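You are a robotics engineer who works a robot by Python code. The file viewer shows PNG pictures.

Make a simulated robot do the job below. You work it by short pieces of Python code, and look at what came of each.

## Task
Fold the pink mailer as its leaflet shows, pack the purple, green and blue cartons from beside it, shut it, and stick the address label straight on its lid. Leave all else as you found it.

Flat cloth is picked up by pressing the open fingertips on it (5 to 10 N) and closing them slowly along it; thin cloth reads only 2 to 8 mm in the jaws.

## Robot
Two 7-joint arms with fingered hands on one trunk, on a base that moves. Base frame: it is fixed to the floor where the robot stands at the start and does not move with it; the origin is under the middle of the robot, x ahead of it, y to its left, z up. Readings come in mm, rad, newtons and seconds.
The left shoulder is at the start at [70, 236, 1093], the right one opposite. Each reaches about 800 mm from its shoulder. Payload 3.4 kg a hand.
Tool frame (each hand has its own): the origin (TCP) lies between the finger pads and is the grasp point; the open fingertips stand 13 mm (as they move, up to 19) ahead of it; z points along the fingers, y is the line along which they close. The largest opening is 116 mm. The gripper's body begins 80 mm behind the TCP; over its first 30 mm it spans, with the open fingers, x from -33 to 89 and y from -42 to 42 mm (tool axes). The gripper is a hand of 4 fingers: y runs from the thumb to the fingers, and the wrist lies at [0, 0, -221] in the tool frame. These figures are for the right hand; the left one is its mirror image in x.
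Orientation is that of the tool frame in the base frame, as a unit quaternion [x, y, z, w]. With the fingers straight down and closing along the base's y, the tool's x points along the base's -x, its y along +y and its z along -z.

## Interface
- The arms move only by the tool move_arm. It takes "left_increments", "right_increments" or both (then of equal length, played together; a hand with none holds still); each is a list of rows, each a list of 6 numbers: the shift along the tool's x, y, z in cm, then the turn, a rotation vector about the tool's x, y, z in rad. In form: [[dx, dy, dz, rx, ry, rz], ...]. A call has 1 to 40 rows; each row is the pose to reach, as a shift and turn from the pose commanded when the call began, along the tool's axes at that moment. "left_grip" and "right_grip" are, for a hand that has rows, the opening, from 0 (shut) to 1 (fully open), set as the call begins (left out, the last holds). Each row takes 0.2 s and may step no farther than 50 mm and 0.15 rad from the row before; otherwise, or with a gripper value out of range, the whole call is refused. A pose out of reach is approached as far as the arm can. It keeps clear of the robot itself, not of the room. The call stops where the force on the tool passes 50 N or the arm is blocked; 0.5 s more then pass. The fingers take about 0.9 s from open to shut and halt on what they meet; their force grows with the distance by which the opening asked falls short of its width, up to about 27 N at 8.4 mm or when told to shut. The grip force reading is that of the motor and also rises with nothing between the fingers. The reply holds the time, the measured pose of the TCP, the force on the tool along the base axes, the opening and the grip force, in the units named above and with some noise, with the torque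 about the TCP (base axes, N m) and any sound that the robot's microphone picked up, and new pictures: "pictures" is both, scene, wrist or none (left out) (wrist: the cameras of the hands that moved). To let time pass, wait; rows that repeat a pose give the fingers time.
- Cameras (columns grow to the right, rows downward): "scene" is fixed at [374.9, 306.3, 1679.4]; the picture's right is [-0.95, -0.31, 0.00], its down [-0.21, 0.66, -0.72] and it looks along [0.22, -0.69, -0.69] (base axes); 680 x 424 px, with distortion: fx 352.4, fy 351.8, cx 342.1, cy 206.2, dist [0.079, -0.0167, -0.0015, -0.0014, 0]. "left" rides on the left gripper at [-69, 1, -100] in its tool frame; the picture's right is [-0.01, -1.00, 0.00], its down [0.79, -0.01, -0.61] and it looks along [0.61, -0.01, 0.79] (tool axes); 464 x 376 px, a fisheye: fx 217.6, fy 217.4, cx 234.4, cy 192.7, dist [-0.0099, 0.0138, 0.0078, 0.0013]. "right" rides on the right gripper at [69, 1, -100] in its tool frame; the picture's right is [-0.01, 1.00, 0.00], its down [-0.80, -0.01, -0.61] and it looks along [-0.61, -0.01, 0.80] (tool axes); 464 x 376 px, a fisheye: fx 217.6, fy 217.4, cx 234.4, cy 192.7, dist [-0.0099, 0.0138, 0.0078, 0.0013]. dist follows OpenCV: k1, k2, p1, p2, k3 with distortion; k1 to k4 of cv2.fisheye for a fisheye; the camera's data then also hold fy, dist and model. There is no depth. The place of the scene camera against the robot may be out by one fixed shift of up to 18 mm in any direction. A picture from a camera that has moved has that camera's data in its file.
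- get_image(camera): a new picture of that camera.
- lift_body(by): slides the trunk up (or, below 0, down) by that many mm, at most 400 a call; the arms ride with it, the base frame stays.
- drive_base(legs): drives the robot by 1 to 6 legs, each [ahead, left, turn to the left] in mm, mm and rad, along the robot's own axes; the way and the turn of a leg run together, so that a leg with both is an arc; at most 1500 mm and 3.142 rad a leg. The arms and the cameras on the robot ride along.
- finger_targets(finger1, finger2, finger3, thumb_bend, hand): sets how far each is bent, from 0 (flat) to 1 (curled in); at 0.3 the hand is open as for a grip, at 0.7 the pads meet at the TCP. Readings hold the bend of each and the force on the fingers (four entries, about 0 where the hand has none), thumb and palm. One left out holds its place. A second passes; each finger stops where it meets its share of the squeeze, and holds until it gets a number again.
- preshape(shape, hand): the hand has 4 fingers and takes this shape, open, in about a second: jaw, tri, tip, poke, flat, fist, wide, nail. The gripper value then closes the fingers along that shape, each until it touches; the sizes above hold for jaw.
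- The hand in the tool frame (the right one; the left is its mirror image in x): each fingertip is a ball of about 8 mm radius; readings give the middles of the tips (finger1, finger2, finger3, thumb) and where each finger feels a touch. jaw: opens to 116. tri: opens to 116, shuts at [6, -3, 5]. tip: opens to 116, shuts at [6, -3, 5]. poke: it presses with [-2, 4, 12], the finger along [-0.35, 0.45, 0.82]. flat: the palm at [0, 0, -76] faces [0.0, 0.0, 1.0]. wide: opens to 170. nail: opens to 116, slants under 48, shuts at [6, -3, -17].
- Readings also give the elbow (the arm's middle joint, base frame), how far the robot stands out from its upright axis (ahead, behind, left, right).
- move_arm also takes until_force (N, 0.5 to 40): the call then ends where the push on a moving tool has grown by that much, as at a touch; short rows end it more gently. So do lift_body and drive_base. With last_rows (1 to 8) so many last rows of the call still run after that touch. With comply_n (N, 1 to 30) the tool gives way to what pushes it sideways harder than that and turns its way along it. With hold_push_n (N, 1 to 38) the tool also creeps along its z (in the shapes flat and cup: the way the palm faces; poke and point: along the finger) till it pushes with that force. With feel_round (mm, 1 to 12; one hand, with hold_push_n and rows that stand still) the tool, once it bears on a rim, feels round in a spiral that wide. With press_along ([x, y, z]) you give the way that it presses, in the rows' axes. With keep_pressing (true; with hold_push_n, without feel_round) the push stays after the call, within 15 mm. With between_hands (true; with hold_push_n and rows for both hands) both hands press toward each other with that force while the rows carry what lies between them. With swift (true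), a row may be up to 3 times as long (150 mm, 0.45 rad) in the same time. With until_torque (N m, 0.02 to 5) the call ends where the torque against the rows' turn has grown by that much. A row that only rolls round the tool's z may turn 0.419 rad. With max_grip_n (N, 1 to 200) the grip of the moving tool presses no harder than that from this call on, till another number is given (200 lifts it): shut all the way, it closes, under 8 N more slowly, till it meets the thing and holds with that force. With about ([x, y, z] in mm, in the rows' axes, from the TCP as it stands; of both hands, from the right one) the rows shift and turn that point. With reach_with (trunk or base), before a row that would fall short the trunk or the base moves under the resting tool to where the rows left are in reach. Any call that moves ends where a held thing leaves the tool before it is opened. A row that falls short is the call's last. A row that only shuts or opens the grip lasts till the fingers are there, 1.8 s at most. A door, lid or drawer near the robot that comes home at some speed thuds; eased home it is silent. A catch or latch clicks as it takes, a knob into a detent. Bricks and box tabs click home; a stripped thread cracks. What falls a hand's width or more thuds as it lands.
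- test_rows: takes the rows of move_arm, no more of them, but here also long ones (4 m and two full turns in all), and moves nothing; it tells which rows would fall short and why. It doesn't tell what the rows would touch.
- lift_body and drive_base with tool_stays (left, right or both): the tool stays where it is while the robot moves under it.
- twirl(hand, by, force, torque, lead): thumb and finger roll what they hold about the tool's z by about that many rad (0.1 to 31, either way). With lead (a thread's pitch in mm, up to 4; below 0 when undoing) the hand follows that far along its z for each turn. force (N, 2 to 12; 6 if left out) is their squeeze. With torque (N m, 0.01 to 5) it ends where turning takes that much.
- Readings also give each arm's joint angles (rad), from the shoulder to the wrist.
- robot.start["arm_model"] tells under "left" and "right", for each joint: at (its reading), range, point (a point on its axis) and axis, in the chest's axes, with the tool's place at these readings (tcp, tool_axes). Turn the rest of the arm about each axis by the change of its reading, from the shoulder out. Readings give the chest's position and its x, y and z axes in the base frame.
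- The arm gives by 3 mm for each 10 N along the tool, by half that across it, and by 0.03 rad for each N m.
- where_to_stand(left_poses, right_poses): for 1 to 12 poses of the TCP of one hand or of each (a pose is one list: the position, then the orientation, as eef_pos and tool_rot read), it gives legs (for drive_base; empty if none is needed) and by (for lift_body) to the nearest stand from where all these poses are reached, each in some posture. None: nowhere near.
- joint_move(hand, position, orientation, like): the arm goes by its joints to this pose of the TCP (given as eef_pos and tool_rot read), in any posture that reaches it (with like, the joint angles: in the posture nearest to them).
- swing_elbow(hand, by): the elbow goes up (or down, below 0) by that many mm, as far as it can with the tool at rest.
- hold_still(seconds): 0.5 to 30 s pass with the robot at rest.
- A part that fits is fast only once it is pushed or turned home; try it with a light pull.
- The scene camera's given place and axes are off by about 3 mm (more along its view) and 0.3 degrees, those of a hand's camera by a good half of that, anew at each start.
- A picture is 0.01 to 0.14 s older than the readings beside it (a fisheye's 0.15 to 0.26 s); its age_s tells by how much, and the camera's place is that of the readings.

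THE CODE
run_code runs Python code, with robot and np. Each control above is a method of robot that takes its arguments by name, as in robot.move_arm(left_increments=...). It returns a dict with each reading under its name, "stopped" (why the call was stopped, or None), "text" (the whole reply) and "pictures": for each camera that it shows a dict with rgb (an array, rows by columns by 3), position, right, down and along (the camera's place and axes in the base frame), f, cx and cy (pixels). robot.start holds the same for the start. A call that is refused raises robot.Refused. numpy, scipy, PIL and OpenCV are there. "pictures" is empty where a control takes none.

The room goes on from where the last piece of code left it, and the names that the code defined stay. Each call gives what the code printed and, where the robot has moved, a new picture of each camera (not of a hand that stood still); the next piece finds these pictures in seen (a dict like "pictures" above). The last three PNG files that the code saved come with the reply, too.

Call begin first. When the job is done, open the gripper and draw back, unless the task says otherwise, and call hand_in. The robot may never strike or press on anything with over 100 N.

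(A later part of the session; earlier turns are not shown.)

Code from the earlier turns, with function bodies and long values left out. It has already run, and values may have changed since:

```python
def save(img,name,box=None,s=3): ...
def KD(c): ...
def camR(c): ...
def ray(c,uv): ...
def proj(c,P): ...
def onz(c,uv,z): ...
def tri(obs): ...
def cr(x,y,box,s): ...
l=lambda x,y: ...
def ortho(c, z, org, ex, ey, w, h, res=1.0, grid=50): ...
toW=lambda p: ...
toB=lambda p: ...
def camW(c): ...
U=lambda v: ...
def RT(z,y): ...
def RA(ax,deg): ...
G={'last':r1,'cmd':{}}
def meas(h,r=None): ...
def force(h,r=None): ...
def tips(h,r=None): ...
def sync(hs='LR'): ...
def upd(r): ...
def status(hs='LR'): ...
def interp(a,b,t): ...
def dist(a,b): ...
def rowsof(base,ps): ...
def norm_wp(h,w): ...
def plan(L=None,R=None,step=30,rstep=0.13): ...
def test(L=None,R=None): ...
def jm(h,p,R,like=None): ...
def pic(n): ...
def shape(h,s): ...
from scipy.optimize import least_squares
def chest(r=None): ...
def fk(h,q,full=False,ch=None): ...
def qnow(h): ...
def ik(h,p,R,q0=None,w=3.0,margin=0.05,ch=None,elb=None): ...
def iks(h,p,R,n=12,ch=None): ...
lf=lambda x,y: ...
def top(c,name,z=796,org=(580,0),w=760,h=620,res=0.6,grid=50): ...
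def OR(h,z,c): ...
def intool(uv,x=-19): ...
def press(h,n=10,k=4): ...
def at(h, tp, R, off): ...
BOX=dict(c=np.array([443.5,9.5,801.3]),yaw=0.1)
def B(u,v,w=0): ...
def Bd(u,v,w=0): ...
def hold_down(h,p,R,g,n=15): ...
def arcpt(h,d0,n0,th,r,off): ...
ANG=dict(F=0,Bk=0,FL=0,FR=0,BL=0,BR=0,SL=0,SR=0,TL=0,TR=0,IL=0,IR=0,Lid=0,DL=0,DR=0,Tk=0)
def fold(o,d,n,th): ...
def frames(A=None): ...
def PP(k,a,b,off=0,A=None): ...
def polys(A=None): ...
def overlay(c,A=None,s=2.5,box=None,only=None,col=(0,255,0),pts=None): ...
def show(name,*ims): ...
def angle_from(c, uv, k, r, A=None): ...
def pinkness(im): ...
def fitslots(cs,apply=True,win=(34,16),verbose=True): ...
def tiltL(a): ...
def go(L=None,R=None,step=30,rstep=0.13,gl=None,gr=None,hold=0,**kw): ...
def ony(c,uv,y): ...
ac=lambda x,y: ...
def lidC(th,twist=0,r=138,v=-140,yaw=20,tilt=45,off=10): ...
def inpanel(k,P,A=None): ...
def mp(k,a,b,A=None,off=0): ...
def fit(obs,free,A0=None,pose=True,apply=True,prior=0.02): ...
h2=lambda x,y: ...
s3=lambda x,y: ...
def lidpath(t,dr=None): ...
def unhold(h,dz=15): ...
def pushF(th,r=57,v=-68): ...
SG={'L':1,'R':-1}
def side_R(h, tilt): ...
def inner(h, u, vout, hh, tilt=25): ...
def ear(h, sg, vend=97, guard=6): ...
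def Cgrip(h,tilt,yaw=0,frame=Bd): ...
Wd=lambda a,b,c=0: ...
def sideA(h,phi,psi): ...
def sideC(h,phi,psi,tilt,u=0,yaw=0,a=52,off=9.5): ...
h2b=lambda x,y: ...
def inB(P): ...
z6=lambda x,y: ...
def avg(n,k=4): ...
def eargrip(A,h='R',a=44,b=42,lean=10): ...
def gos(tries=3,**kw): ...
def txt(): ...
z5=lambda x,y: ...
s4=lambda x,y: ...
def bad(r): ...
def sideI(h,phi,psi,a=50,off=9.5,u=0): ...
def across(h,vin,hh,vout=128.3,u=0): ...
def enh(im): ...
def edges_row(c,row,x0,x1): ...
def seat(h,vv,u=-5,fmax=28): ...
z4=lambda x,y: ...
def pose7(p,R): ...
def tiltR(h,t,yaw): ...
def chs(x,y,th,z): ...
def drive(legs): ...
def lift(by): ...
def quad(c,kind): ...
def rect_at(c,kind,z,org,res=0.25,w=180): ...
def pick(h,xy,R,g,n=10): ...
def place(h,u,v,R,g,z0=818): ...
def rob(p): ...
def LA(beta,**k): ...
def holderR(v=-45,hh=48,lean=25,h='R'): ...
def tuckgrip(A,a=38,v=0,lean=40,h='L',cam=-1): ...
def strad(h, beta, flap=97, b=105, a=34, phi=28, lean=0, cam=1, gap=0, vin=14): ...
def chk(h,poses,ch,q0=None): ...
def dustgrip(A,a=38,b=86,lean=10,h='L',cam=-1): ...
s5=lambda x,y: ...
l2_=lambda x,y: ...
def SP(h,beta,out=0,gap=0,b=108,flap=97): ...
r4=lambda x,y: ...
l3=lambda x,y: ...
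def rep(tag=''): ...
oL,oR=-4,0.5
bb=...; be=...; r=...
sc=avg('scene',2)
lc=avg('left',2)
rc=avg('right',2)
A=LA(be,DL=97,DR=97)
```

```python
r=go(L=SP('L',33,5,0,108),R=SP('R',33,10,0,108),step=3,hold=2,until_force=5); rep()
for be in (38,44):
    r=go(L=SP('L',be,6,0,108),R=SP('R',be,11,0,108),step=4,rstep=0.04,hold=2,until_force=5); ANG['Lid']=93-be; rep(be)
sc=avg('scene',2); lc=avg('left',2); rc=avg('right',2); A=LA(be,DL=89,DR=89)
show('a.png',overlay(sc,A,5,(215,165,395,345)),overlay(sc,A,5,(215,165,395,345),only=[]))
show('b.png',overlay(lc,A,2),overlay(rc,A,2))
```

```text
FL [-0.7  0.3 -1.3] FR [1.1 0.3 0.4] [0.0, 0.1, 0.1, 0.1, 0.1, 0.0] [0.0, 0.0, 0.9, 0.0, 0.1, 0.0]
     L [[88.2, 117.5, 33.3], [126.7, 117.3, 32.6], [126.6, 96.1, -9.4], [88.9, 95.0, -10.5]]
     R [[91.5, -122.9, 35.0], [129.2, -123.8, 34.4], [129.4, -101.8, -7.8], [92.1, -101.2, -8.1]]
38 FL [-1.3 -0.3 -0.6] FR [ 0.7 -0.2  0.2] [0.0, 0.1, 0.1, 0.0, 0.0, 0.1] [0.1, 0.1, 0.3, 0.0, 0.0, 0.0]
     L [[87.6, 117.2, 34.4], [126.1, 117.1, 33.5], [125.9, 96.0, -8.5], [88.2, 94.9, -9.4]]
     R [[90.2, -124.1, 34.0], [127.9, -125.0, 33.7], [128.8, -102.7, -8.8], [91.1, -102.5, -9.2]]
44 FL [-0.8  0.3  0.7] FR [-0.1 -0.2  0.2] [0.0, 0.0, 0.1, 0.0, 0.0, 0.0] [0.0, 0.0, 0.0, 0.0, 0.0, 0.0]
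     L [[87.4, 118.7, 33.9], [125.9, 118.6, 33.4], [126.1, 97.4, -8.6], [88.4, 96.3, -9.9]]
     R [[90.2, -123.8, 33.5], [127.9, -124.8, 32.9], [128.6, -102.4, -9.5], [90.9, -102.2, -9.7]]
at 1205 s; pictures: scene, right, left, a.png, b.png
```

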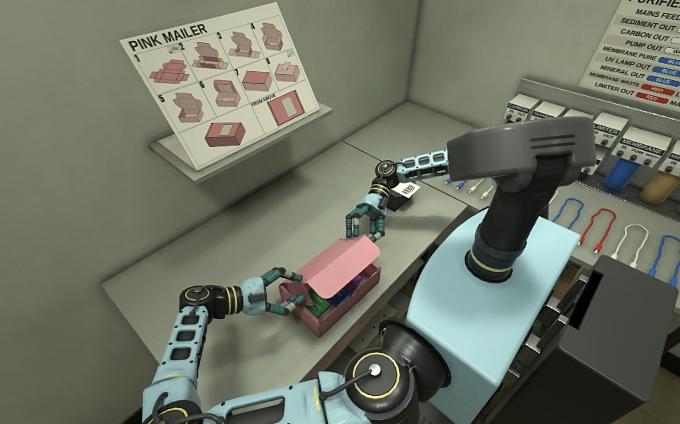

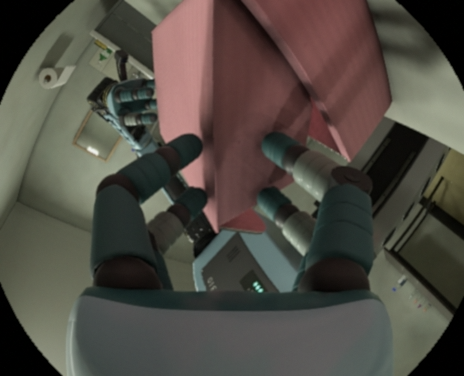

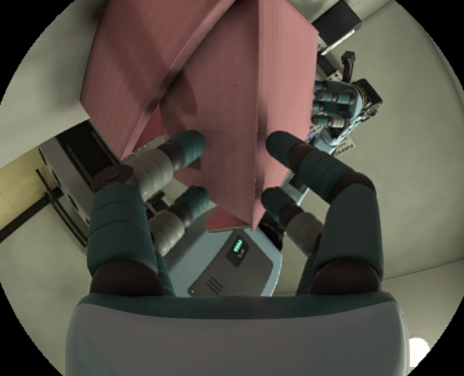

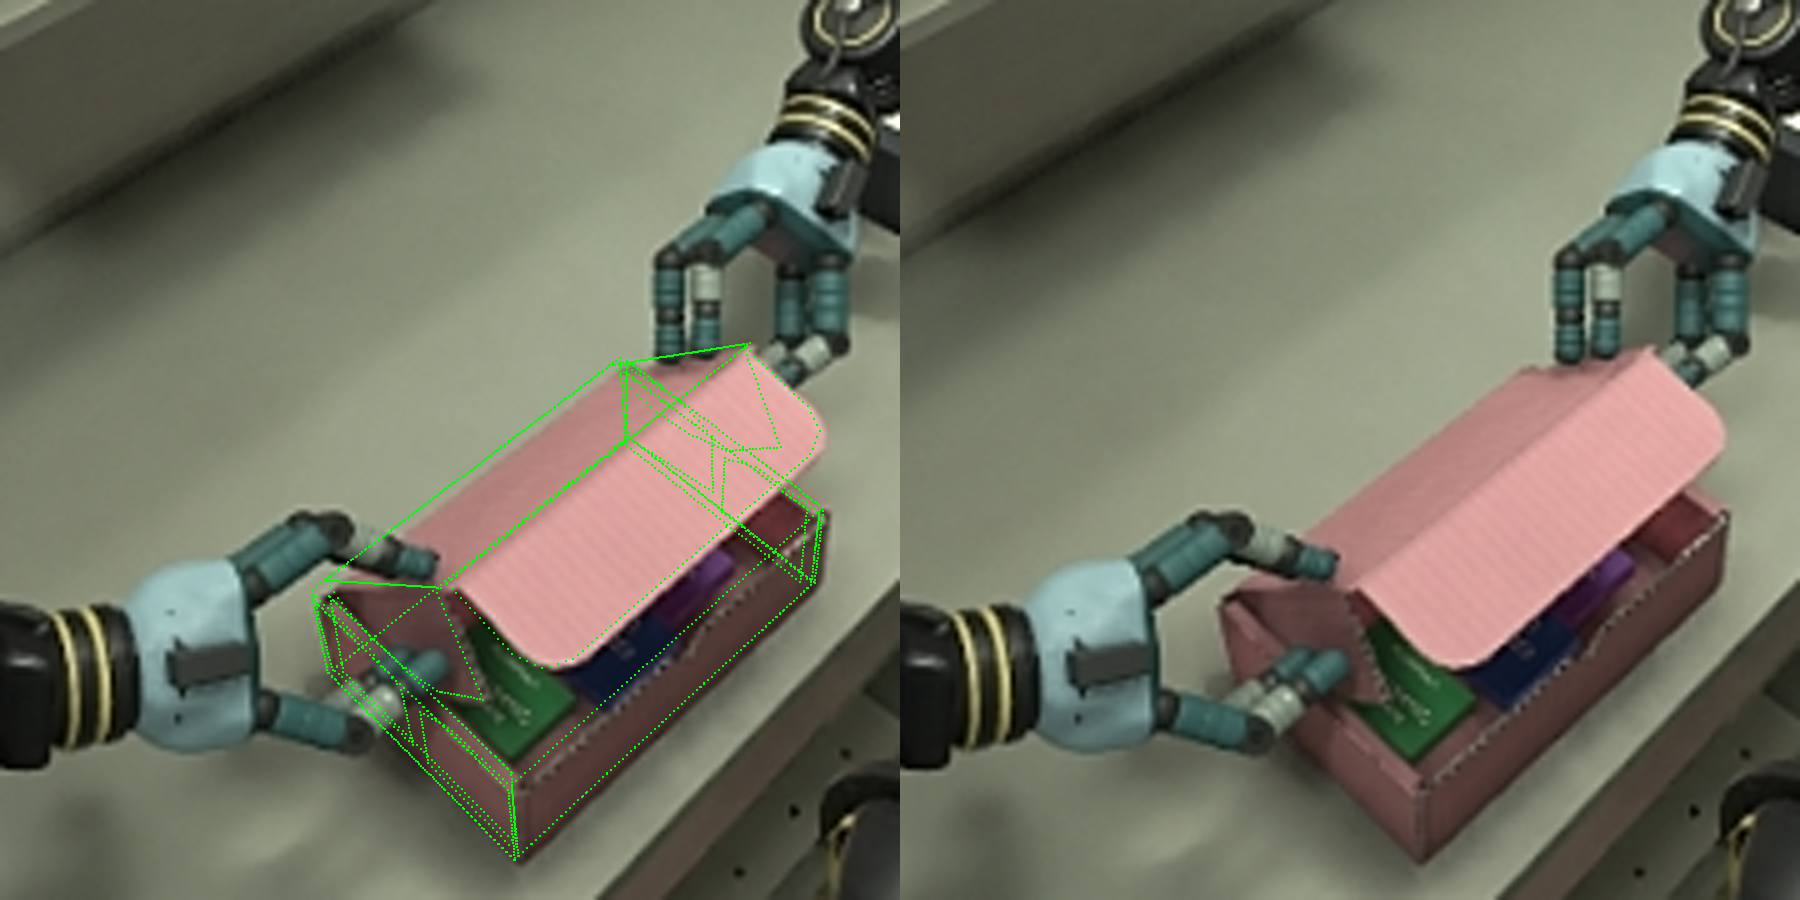

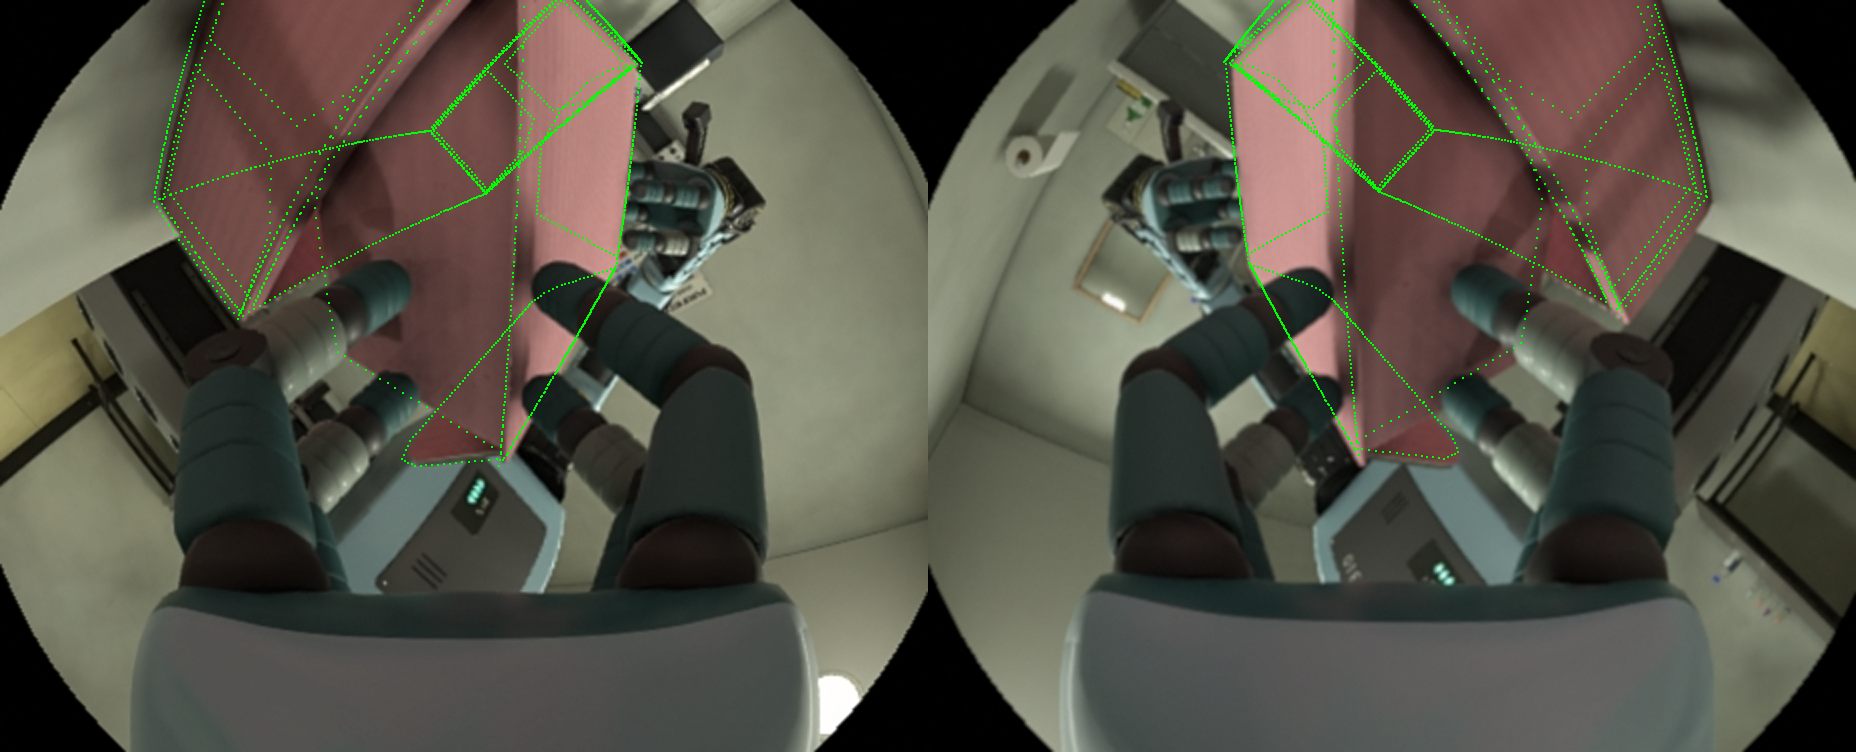

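```python
BOX['c']+=Bd(-0.5,-3)
r=go(L=[SP('L',47,12,0,108),SP('L',47,70,0,108)],R=[SP('R',47,14,0,108),SP('R',47,70,0,108)],step=6,rstep=0.04,hold=2,until_force=5)
ANG.update(DL=89,DR=89,Lid=93-43)
def TS(beta,tk,v=-15,a=36,bt=128,gap=0,h='R',Rfix=None):
    A=LA(beta,Tk=tk); pt=PP('Lid',bt,v,-9.3-gap,A); pf=PP('Tk',a,v,-9.3-gap,A); e=Bd(0,1)
    y=U(pf-pt); z=np.cross(y,e); z=z*np.sign(-z[2]); R=OR(h,z,SG[h]*e)
    return ((pf+pt)/2-R[:,2]*4.5,R),(np.linalg.norm(pf-pt)-16)/116
def brace(du=0,hh=42,tilt=10,v=0):
    t=np.radians(tilt); R=OR('L',Bd(-np.sin(t),0,-np.cos(t)),Bd(1,0))
    return at('L',B(77.5+hh*np.tan(np.radians(3))+1.25+8+du,v,hh),R,np.array([19,0,4.5]))
for b_,t_ in ((43,58),(38,80),(34,102),(25,102),(16,102)): print(b_,t_,TS(b_,t_)[1],inB(TS(b_,t_)[0][0]),np.round(TS(b_,t_)[0][1][:,2],2))
pb=brace(); print(pb, inB(pb[0]))
test(R=[((430,-170,1040),OR('R',(0,0.5,-1),(0.3,-1,0))),TS(43,58,gap=30)[0]]+[TS(b_,t_)[0] for b_,t_ in ((43,58),(38,80),(34,102),(25,102),(16,102))])
test(L=[((540,200,960),OR('L',(-0.2,-0.5,-1),(1,0,0))),(pb[0]+Bd(20,60,80),pb[1]),(pb[0]+Bd(20,0,50),pb[1]),pb])
sc=avg('scene',2); lc=avg('left',2); rc=avg('right',2)
show('a.png',overlay(sc,None,5,(215,165,395,345)),overlay(sc,None,5,(215,165,395,345),only=[]))
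show('b.png',overlay(lc,None,2),overlay(rc,None,2))
```

```text
43 58 0.3804284586171493 [-35.1 -15.  176.9] [-0.1  0.  -1. ]
38 80 0.3543104698050115 [-42.6 -15.  159.5] [ 0.2 -0.  -1. ]
34 102 0.31124231094196547 [-44.5 -15.  145. ] [ 0.5 -0.  -0.9]
25 102 0.31124231094196575 [-54.  -15.  124.4] [ 0.6 -0.  -0.8]
16 102 0.3112423109419661 [-60.1 -15.  102.6] [ 0.7 -0.  -0.7]
(array([559.8,  -3.2, 844.4]), array([[-1. ,  0. , -0.2],
       [ 0. ,  1. ,  0. ],
       [ 0.2,  0. , -1. ]])) [108.4   0.   43.1]
every row is in reach
right fingertips at the last pose, as now bent (base frame): [[500.0, -227.0, 883.0], [518.0, -193.0, 885.0], [547.0, -208.0, 918.0], [530.0, -241.0, 918.0]]
every row is in reach
left fingertips at the last pose, as now bent (base frame): [[704.0, -267.0, 835.0], [671.0, -250.0, 842.0], [649.0, -293.0, 842.0], [682.0, -310.0, 835.0]]
at 1208 s; pictures: scene, right, left, a.png, b.png
```

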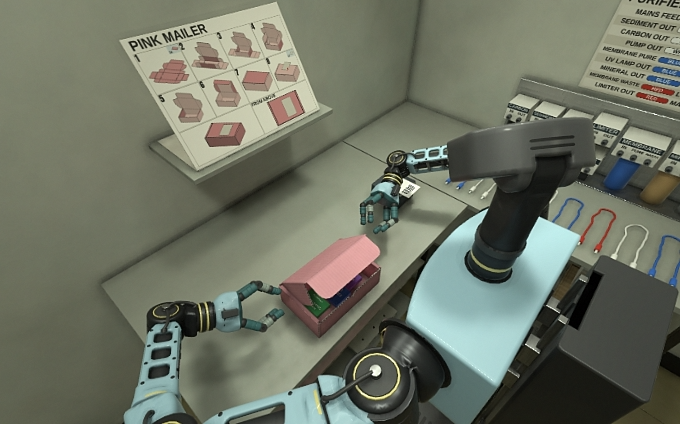

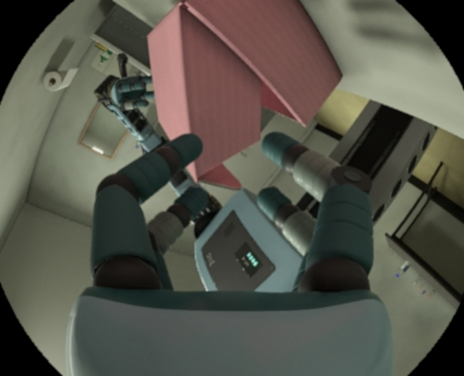

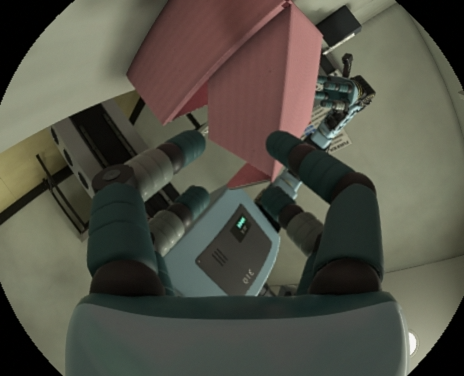

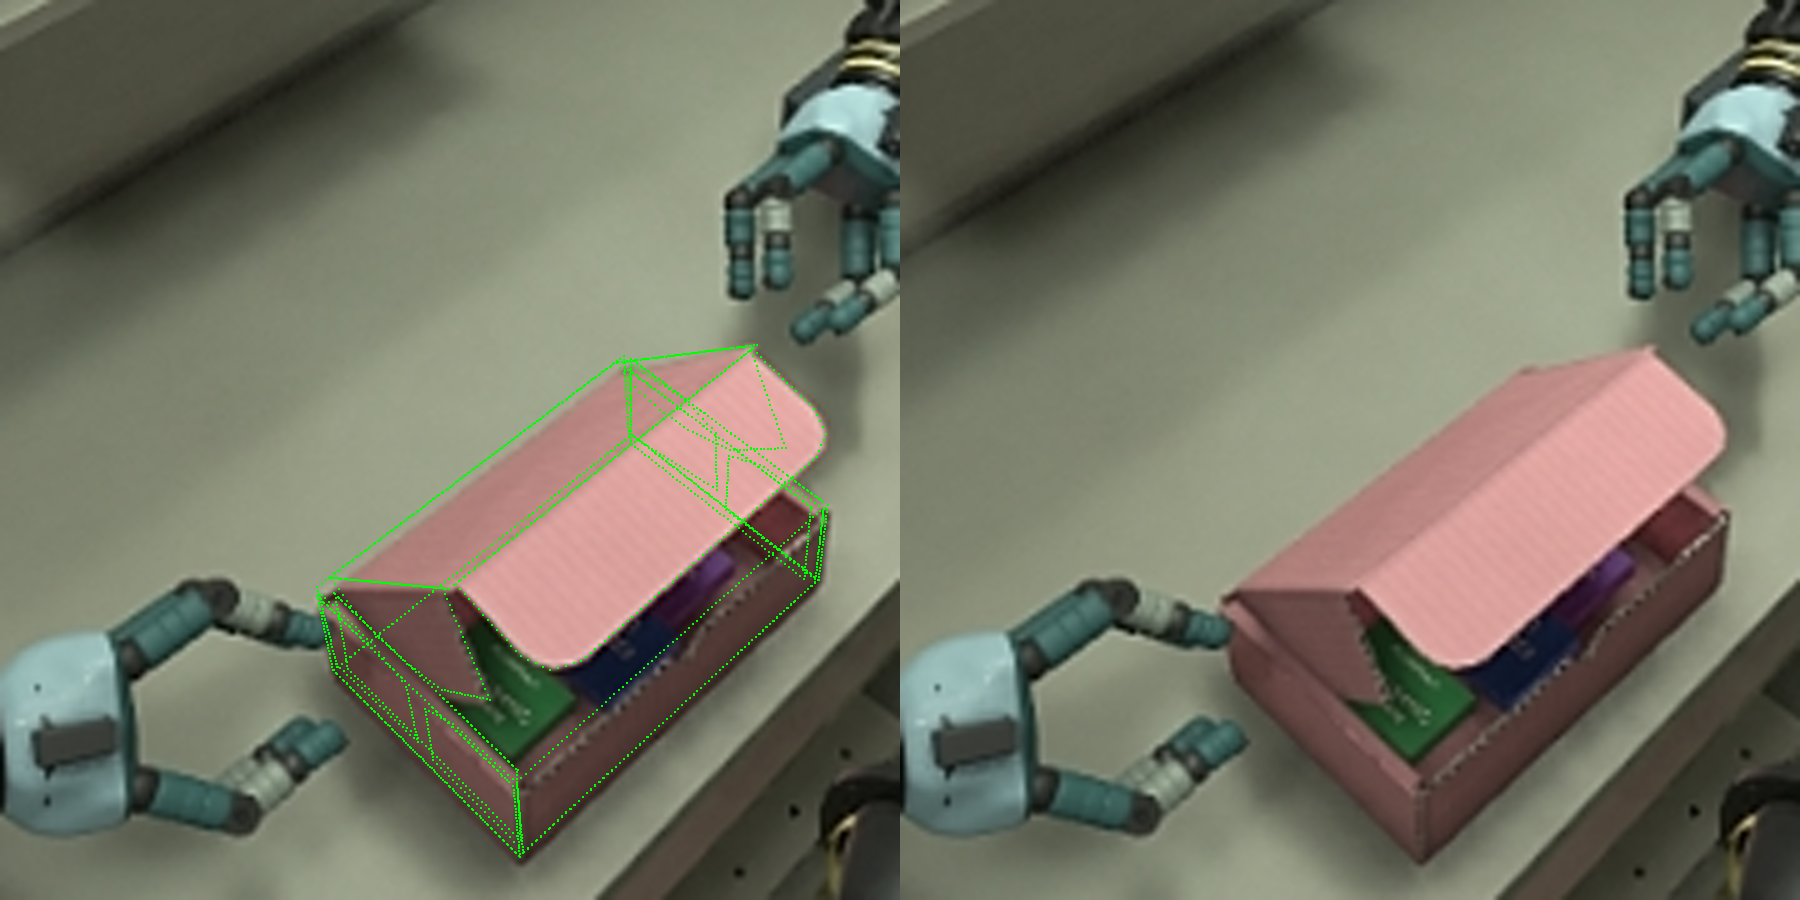

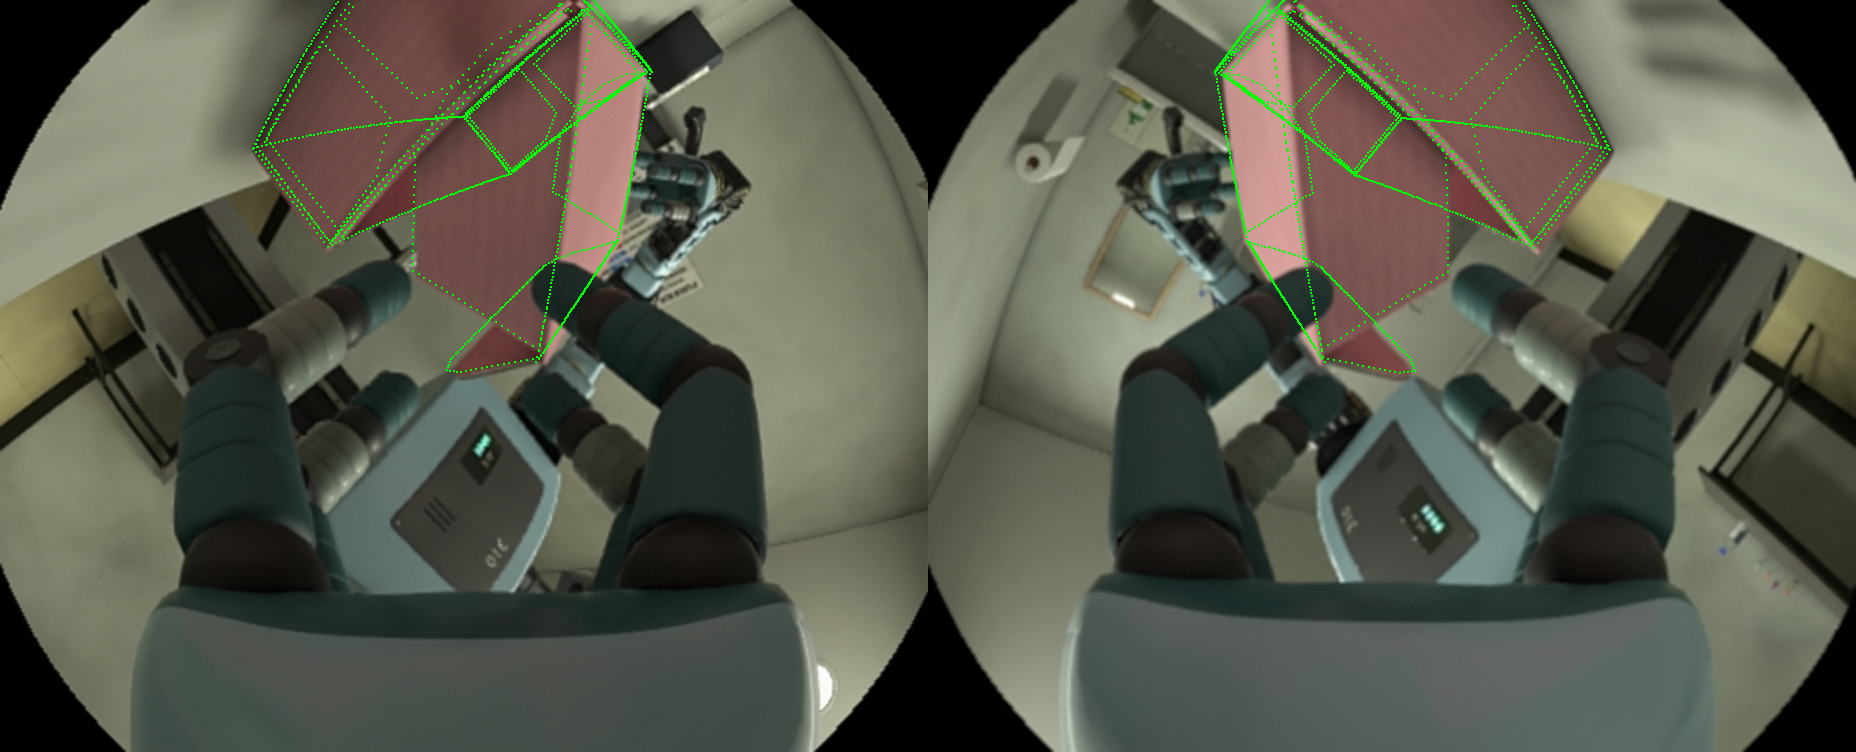

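```python
ANG['Bk']=88.3; ANG['Lid']=180-88.3-43
pb=brace(du=0)
r=gos(L=[((540,215,960),OR('L',(-0.2,-0.5,-1),(1,0,0))),(pb[0]+Bd(25,70,80),pb[1]),(pb[0]+Bd(20,0,50),pb[1])],gl=0.72,step=20)
r=go(L=[(pb[0]+Bd(10,0,0),pb[1])],step=8,until_force=2.5,hold=1)
r=go(L=brace(du=0),step=2,until_force=1.5,hold=1); status('L'); print([np.round(inB(t),1) for t in tips('L')])
P,g=TS(43,58,gap=22)
g0=TS(43,58)[1]
r=gos(R=[((430,-190,1030),OR('R',(0,0.5,-1),(0.3,-1,0))),(P[0]+np.array([0,-20,25]),P[1]),P],gr=g0,step=20,hold=2); status('R')
sc=avg('scene',2); lc=avg('left',2); rc=avg('right',2)
show('b.png',overlay(lc,None,2),overlay(rc,None,2))
```

```text
L p [559.   -4.9 843.2] z [-0.17, 0.01, -0.98] y [0.04, 1.0, 0.0] F [0.5 0.4 0.8] w 84.7 ff [0.0, 0.1, 0.0, 0.0, 0.1, 0.0] q [1.51, -0.04, -1.9, 0.87, -1.28, 1.4, -0.75] elb [ 389.9  206.2 1146. ] err [-0.7 -1.7 -1.2]
[array([124.8,  47.3,  33.8]), array([88.3, 47. , 40.1]), array([ 88.9, -52.3,  39.9]), array([126.2, -52. ,  33.3])]
R p [416.9 -11.1 997.3] z [-0.16, 0.0, -0.99] y [-0.99, 0.04, 0.16] F [-0.1  1.   0.7] w 42.6 ff [0.1, 0.1, 0.0, 0.0, 0.0, 0.0] q [1.83, 0.39, -1.69, 1.84, -1.19, 1.51, 1.46] elb [ 376.3 -308.7 1234.1] err [-1.9  0.7  0.4]
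at 1221 s; pictures: scene, right, left, b.png
```

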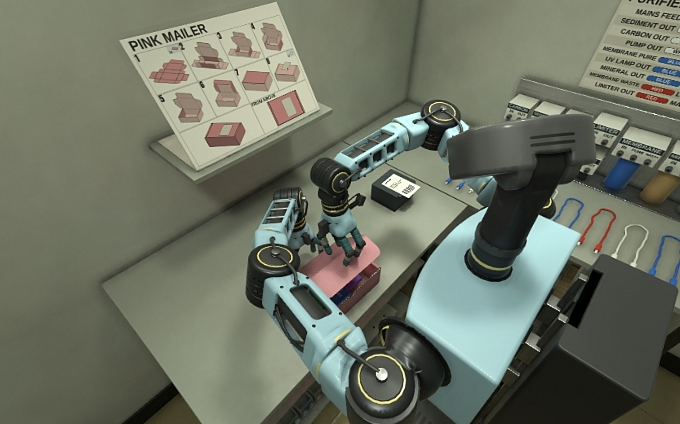

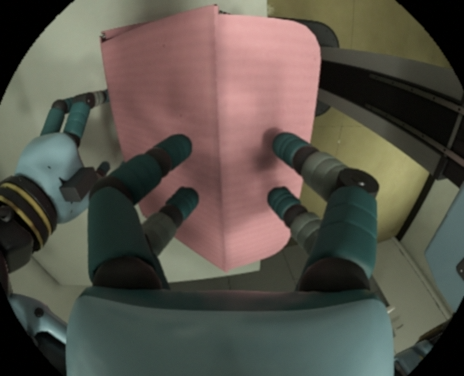

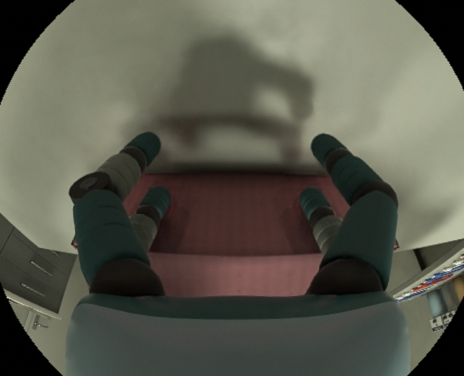

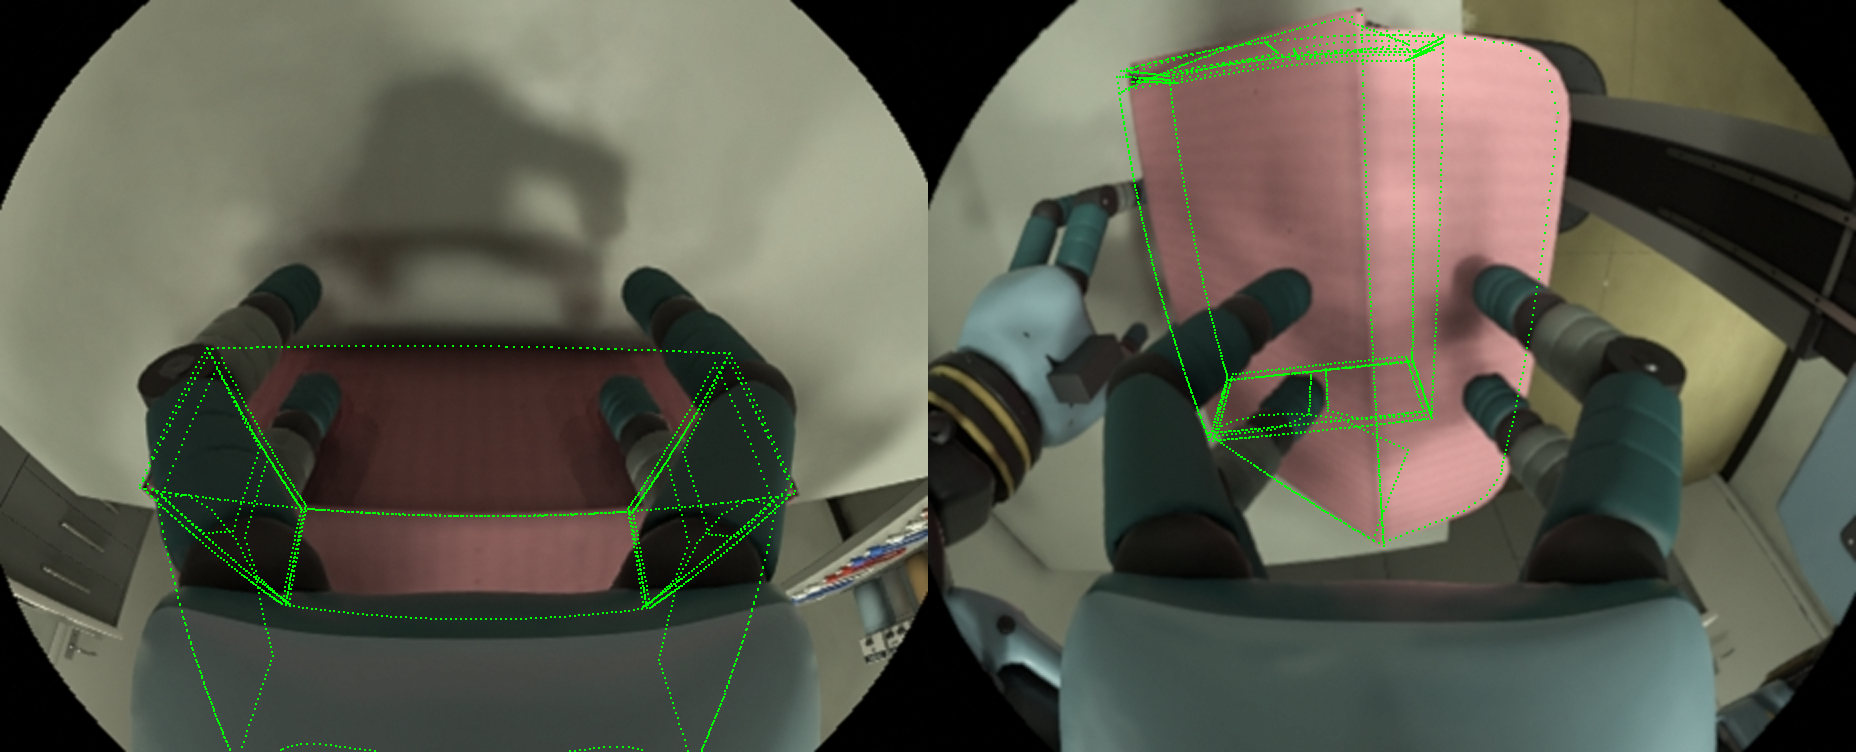

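```python
from scipy.optimize import brentq
gT=0.33
def TS2(beta,tk,gap=0,v=-12,bt=128):
    a=brentq(lambda a:TS(beta,tk,v,a,bt)[1]-gT,15,60); P=TS(beta,tk,v,a,bt)[0]
    return (P[0]-P[1][:,2]*gap,P[1])
def rep2(tag):
    print(tag,'FR',force('R'),'FL',force('L'),G['last']['right_finger forces'],G['last']['left_finger forces'],'err',meas('R')[0]-G['cmd']['R'][0],[np.round(inB(t),1).tolist() for t in tips('R')[[0,3]]])
r=gos(R=TS2(43,56,10),gr=gT,step=6,hold=3)
r=go(R=TS2(43,56,0),step=3,hold=1,until_force=3); rep2('touch')
for b_,t_ in ((41,68),(39,80),(37,92),(35,102)):
    r=go(R=TS2(b_,t_),step=4,rstep=0.05,hold=1,until_force=9); rep2((b_,t_))
    if bad(r): break
sc=avg('scene',2); rc=avg('right',2); A=LA(b_,Tk=t_)
show('b.png',overlay(rc,A,4,(100,0,400,300)),overlay(sc,A,5,(270,200,400,345),only=[]))
```

```text
touch FR [-0.3  0.3  0.9] FL [-0.1  0.3  0.5] [1.0, 0.1, 0.1, 0.1, 0.2, 0.0] [0.0, 0.0, 0.0, 0.0, 0.0, 0.1] err [-1.2 -0.9  0.4] [[-62.7, -32.0, 178.1], [-9.6, -31.2, 168.8]]
(41, 68) FR [-0.5  1.   1.8] FL [-0.7  0.3 -1.2] [1.1, 1.2, 0.1, 0.1, 0.0, 0.0] [0.1, 0.1, 0.1, 0.0, 0.0, 0.0] err [-1.4 -0.4  0.3] [[-67.4, -31.3, 166.9], [-13.0, -30.8, 165.5]]
(39, 80) FR [-0.7 -0.6  2.8] FL [ 0.8  0.6 -0.6] [1.8, 0.5, 0.0, 0.1, 0.1, 0.0] [0.0, 0.1, 0.0, 0.1, 0.0, 0.0] err [-2.  -1.7  0.7] [[-69.3, -33.0, 155.1], [-16.6, -32.1, 162.5]]
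(37, 92) FR [-2.4 -0.1  2.9] FL [ 1.6 -0.1  0.2] [1.9, 1.5, 0.0, 0.0, 0.0, 0.0] [0.1, 0.4, 1.0, 0.0, 0.1, 0.0] err [-1.2 -0.6  0.8] [[-70.1, -31.7, 140.7], [-18.7, -30.9, 159.0]]
(35, 102) FR [-3.3  0.3  1.9] FL [ 3.6 -0.   0.1] [1.7, 2.8, 0.0, 0.0, 0.0, 0.1] [0.0, 1.1, 1.9, 0.0, 0.0, 0.1] err [-3.1 -0.2  1.6] [[-70.1, -31.4, 130.5], [-23.3, -30.6, 156.1]]
at 1230 s; pictures: scene, right, b.png
```

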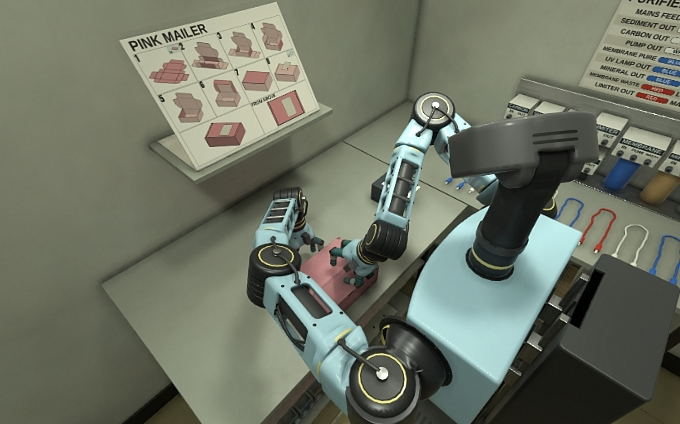

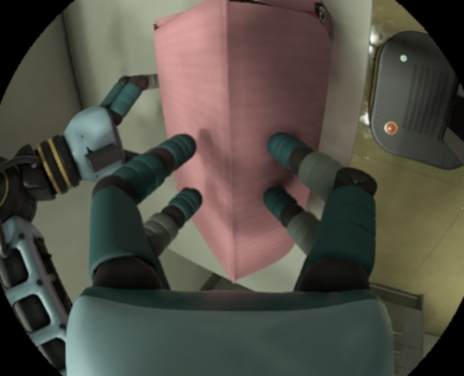

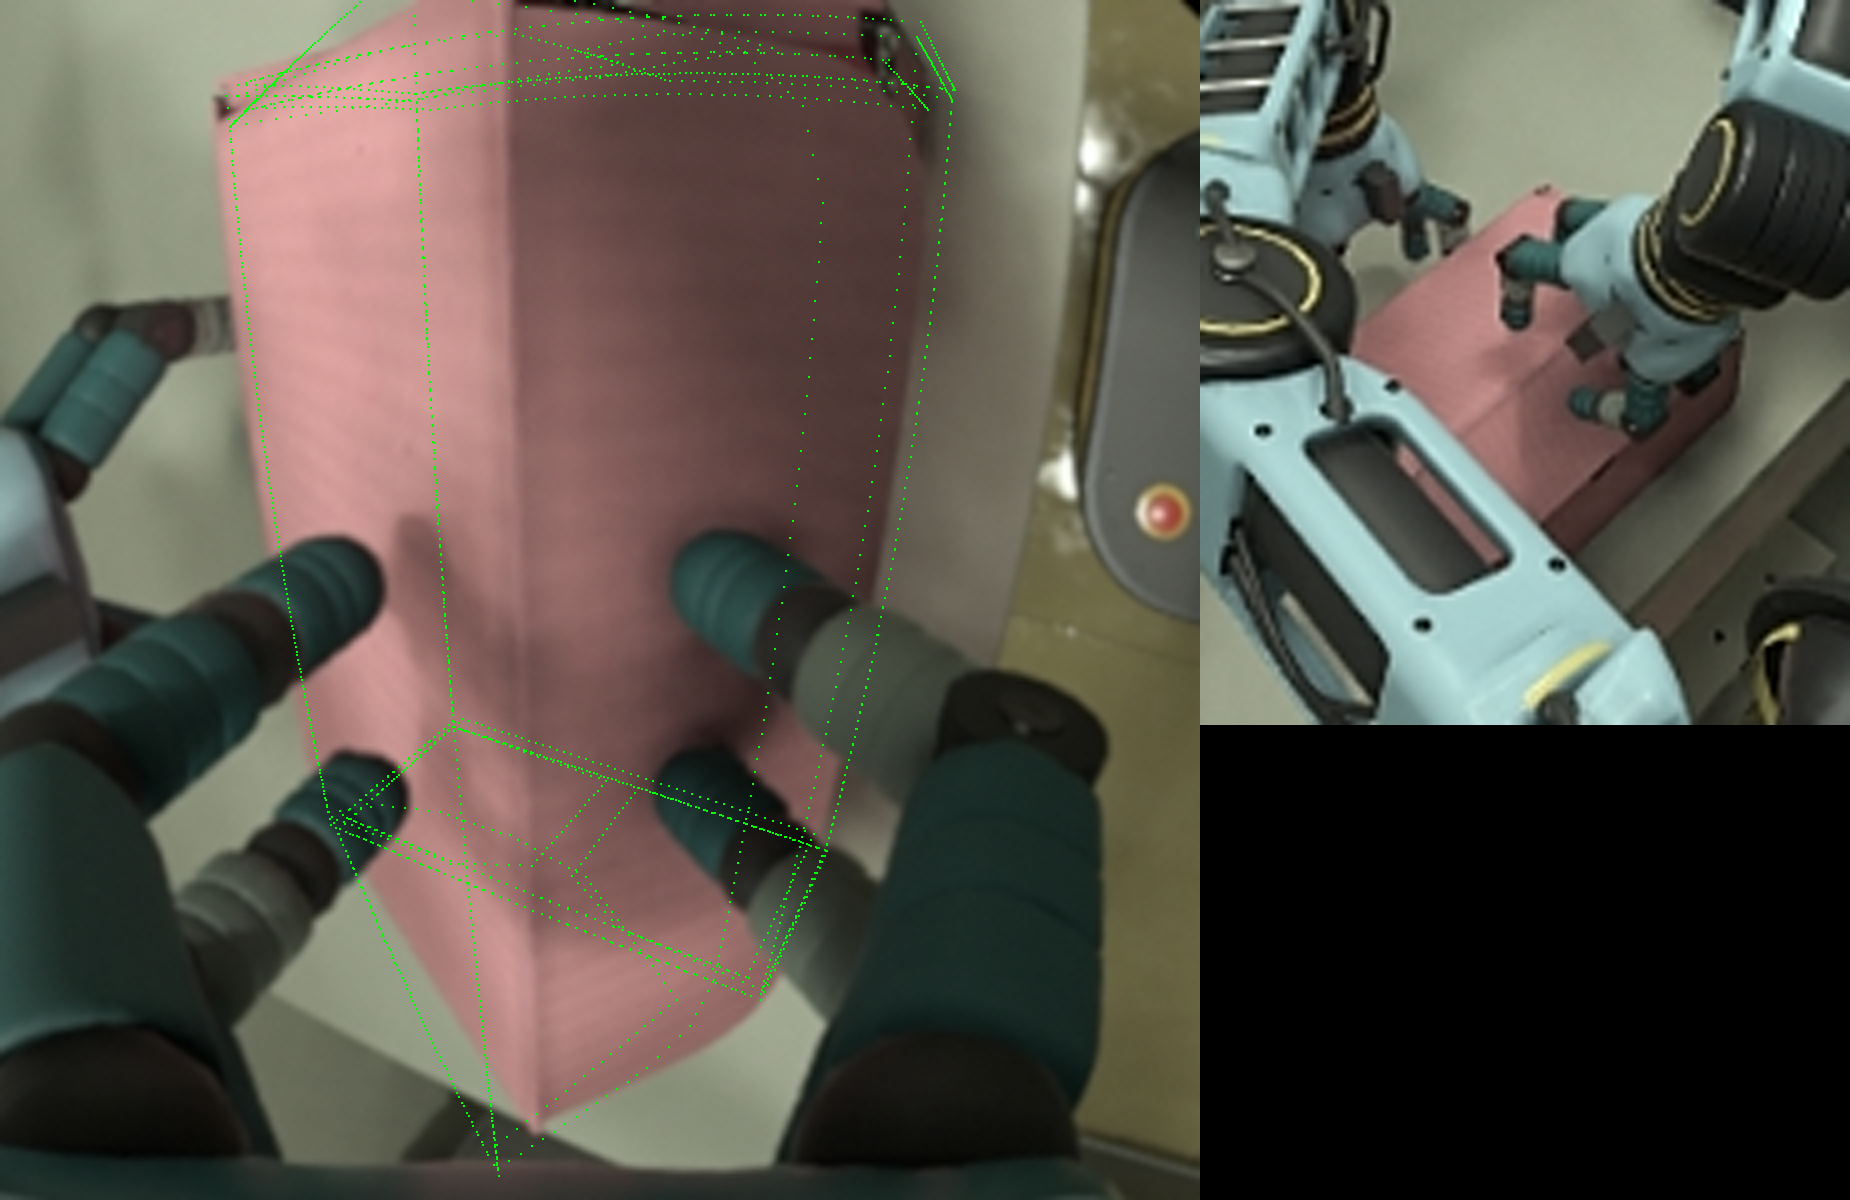

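```python
def fitl(obs,free,A0,pose=(0,1,2),prior=0.03,apply=True):
    # obs: (cam,uv,(panel,a,b)) point or (cam,uv,(panel,a,b),(panel,a,b)) line
    A0={**ANG,**A0}; c0=BOX['c'].copy(); y0=BOX['yaw']; p0=np.array([c0[0],c0[1],y0]); pose=list(pose)
    x0=np.r_[[A0[k] for k in free],p0[pose]]
    def setx(x):
        A=dict(A0); A.update(dict(zip(free,x))); p=p0.copy(); p[pose]=x[len(free):]; BOX['c'][:2]=p[:2]; BOX['yaw']=p[2]; return A
    def res(x):
        A=setx(x); e=[]
        for o in obs:
            c,uv=o[:2]; d=ray(c,uv); P=mp(*o[2][:3],A,*o[2][3:]); v=P-c['position']; w=0.5 if c['model']!='fisheye' else 1
            if len(o)==3: e.append((v-d*(v@d))*w)
            else:
                Q=mp(*o[3][:3],A,*o[3][3:]); e.append(np.array([w*(v@U(np.cross(d,Q-P)))]))
        return e
    s=least_squares(lambda x:np.r_[np.concatenate(res(x)),prior*(x-x0)],x0); e=res(s.x); A=setx(s.x)
    print({k:round(float(A[k]),1) for k in free},'beta',round(180-A['Bk']-A['Lid'],1),BOX['c'],round(BOX['yaw'],2),'res',[round(float(np.linalg.norm(x)),1) for x in e])
    if apply: ANG.update({k:float(A[k]) for k in free})
    else: BOX['c'][:]=c0; BOX['yaw']=y0
    return A
show('b.png',enh(overlay(rc,None,10,(270,0,350,110),only=[])),enh(overlay(sc,None,12,(320,250,395,330),only=[])))
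q4=lambda x,y:cr(x,y,(100,0),4)
CRE=(('Tk',0,-100,-1),('Tk',0,100,-1)); EDG=(('Tk',66,-80,-1),('Tk',66,80,-1)); HNG=(('Lid',0,-100,-1),('Lid',0,100,-1))
obs=[(rc,q4(538,1132),('Lid',150,108,-1)),(rc,q4(510,60),*CRE),(rc,q4(520,600),*CRE),(rc,q4(232,330),*HNG),(rc,q4(262,520),*HNG),(rc,q4(217,95),('SR',73,78,-1.2)),(rc,q4(910,330),*EDG),(rc,q4(878,580),*EDG),(rc,q4(760,1000),('Tk',60,98,-1))]
A=fitl(obs,['Lid','Tk'],LA(30,Tk=88),apply=False)
```

```text
{'Lid': 63.5, 'Tk': 85.5} beta 28.2 [457.5   0.2 801.3] -1.55 res [1.8, 0.4, 1.6, 1.2, 1.4, 2.4, 1.0, 1.3, 3.0]
at 1230 s; pictures: b.png
```

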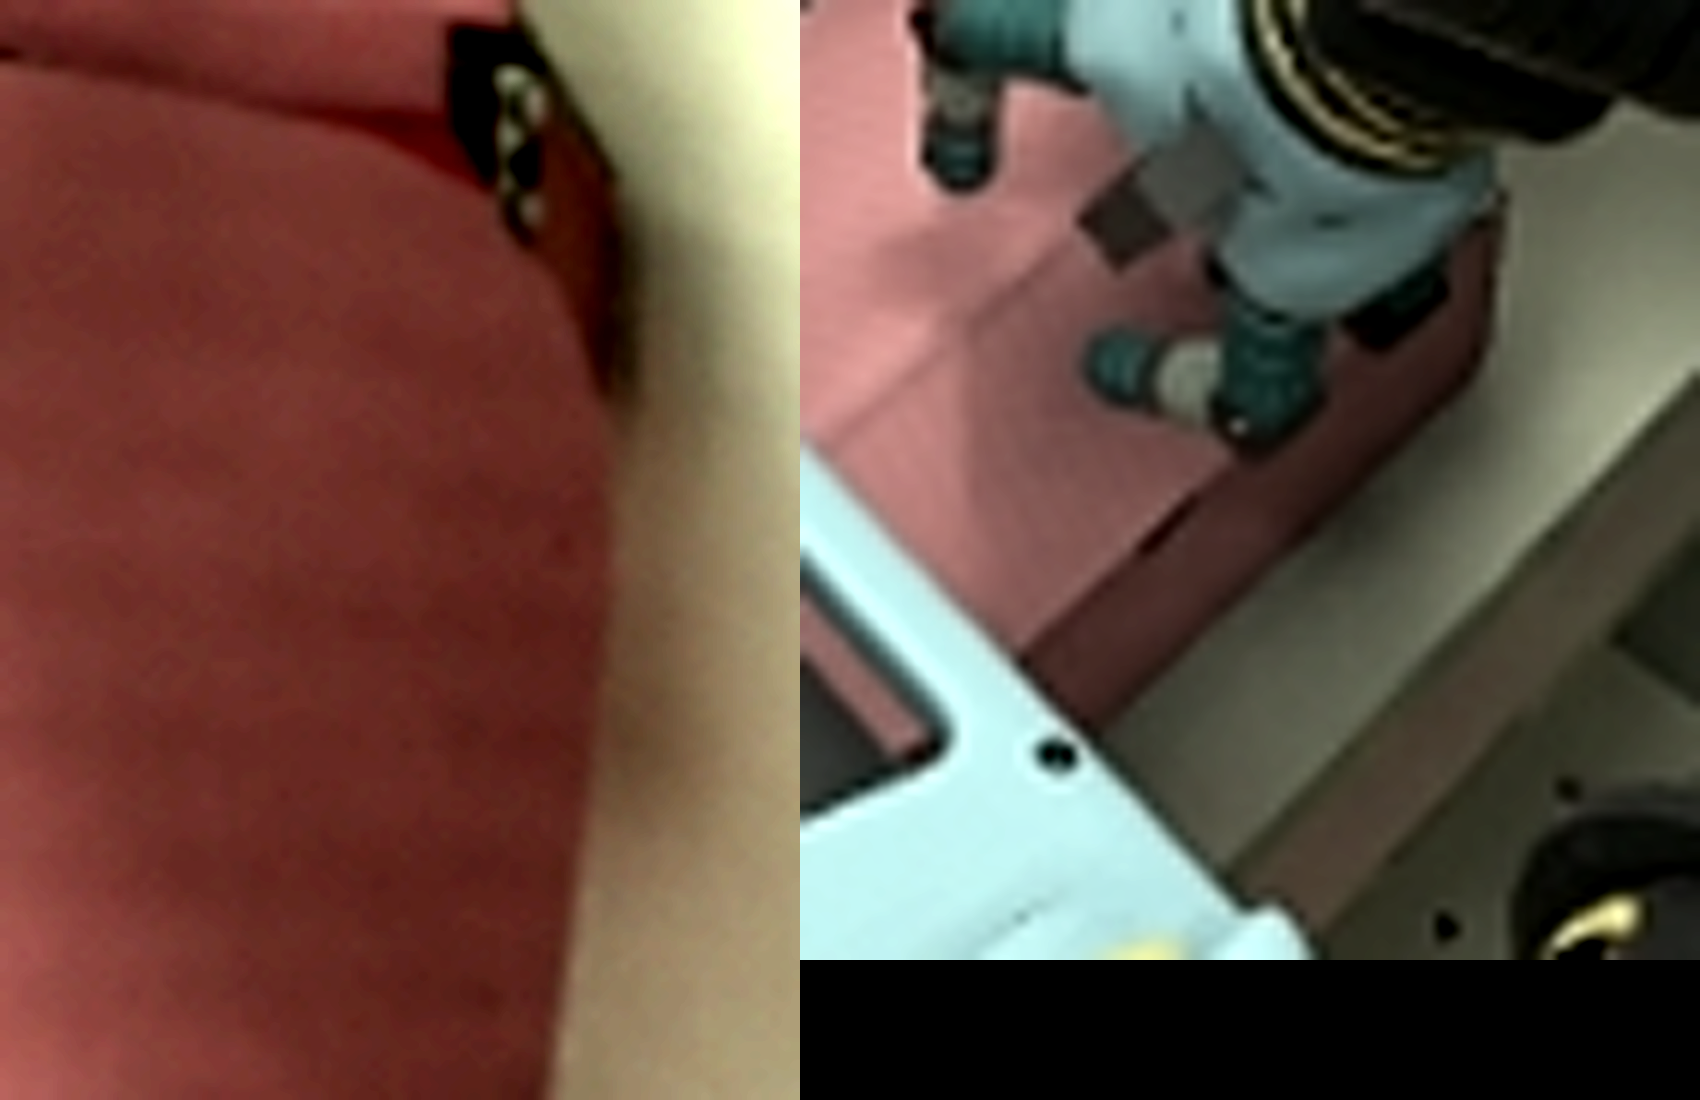

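```python
p0,R0=G['cmd']['R']; ims=[]
for du in (4,8):
    r=go(R=(p0+Bd(du,0,0),R0),step=1.5,hold=2,until_force=9); rep2(du)
    rc=avg('right',2); ims.append(overlay(rc,None,3.2,(140,0,400,300),only=[]))
    if bad(r): break
show('b.png',*ims)
```

```text
4 FR [-4.8  0.4  1.7] FL [ 3.7  0.  -0.4] [3.2, 2.4, 0.1, 0.0, 0.1, 0.0] [0.0, 1.6, 3.2, 0.1, 0.0, 0.0] err [-2.9 -0.1  0.6] [[-65.9, -30.9, 128.1], [-19.1, -30.5, 155.3]]
8 FR [-6.1 -0.8  2.7] FL [ 5.6 -0.1 -1. ] [2.9, 3.7, 0.1, 0.0, 0.0, 0.0] [0.0, 2.0, 3.8, 0.1, 0.1, 0.0] err [-4.2  0.3  1.3] [[-62.7, -31.3, 130.0], [-16.5, -30.1, 156.0]]
at 1233 s; pictures: scene, right, b.png
```

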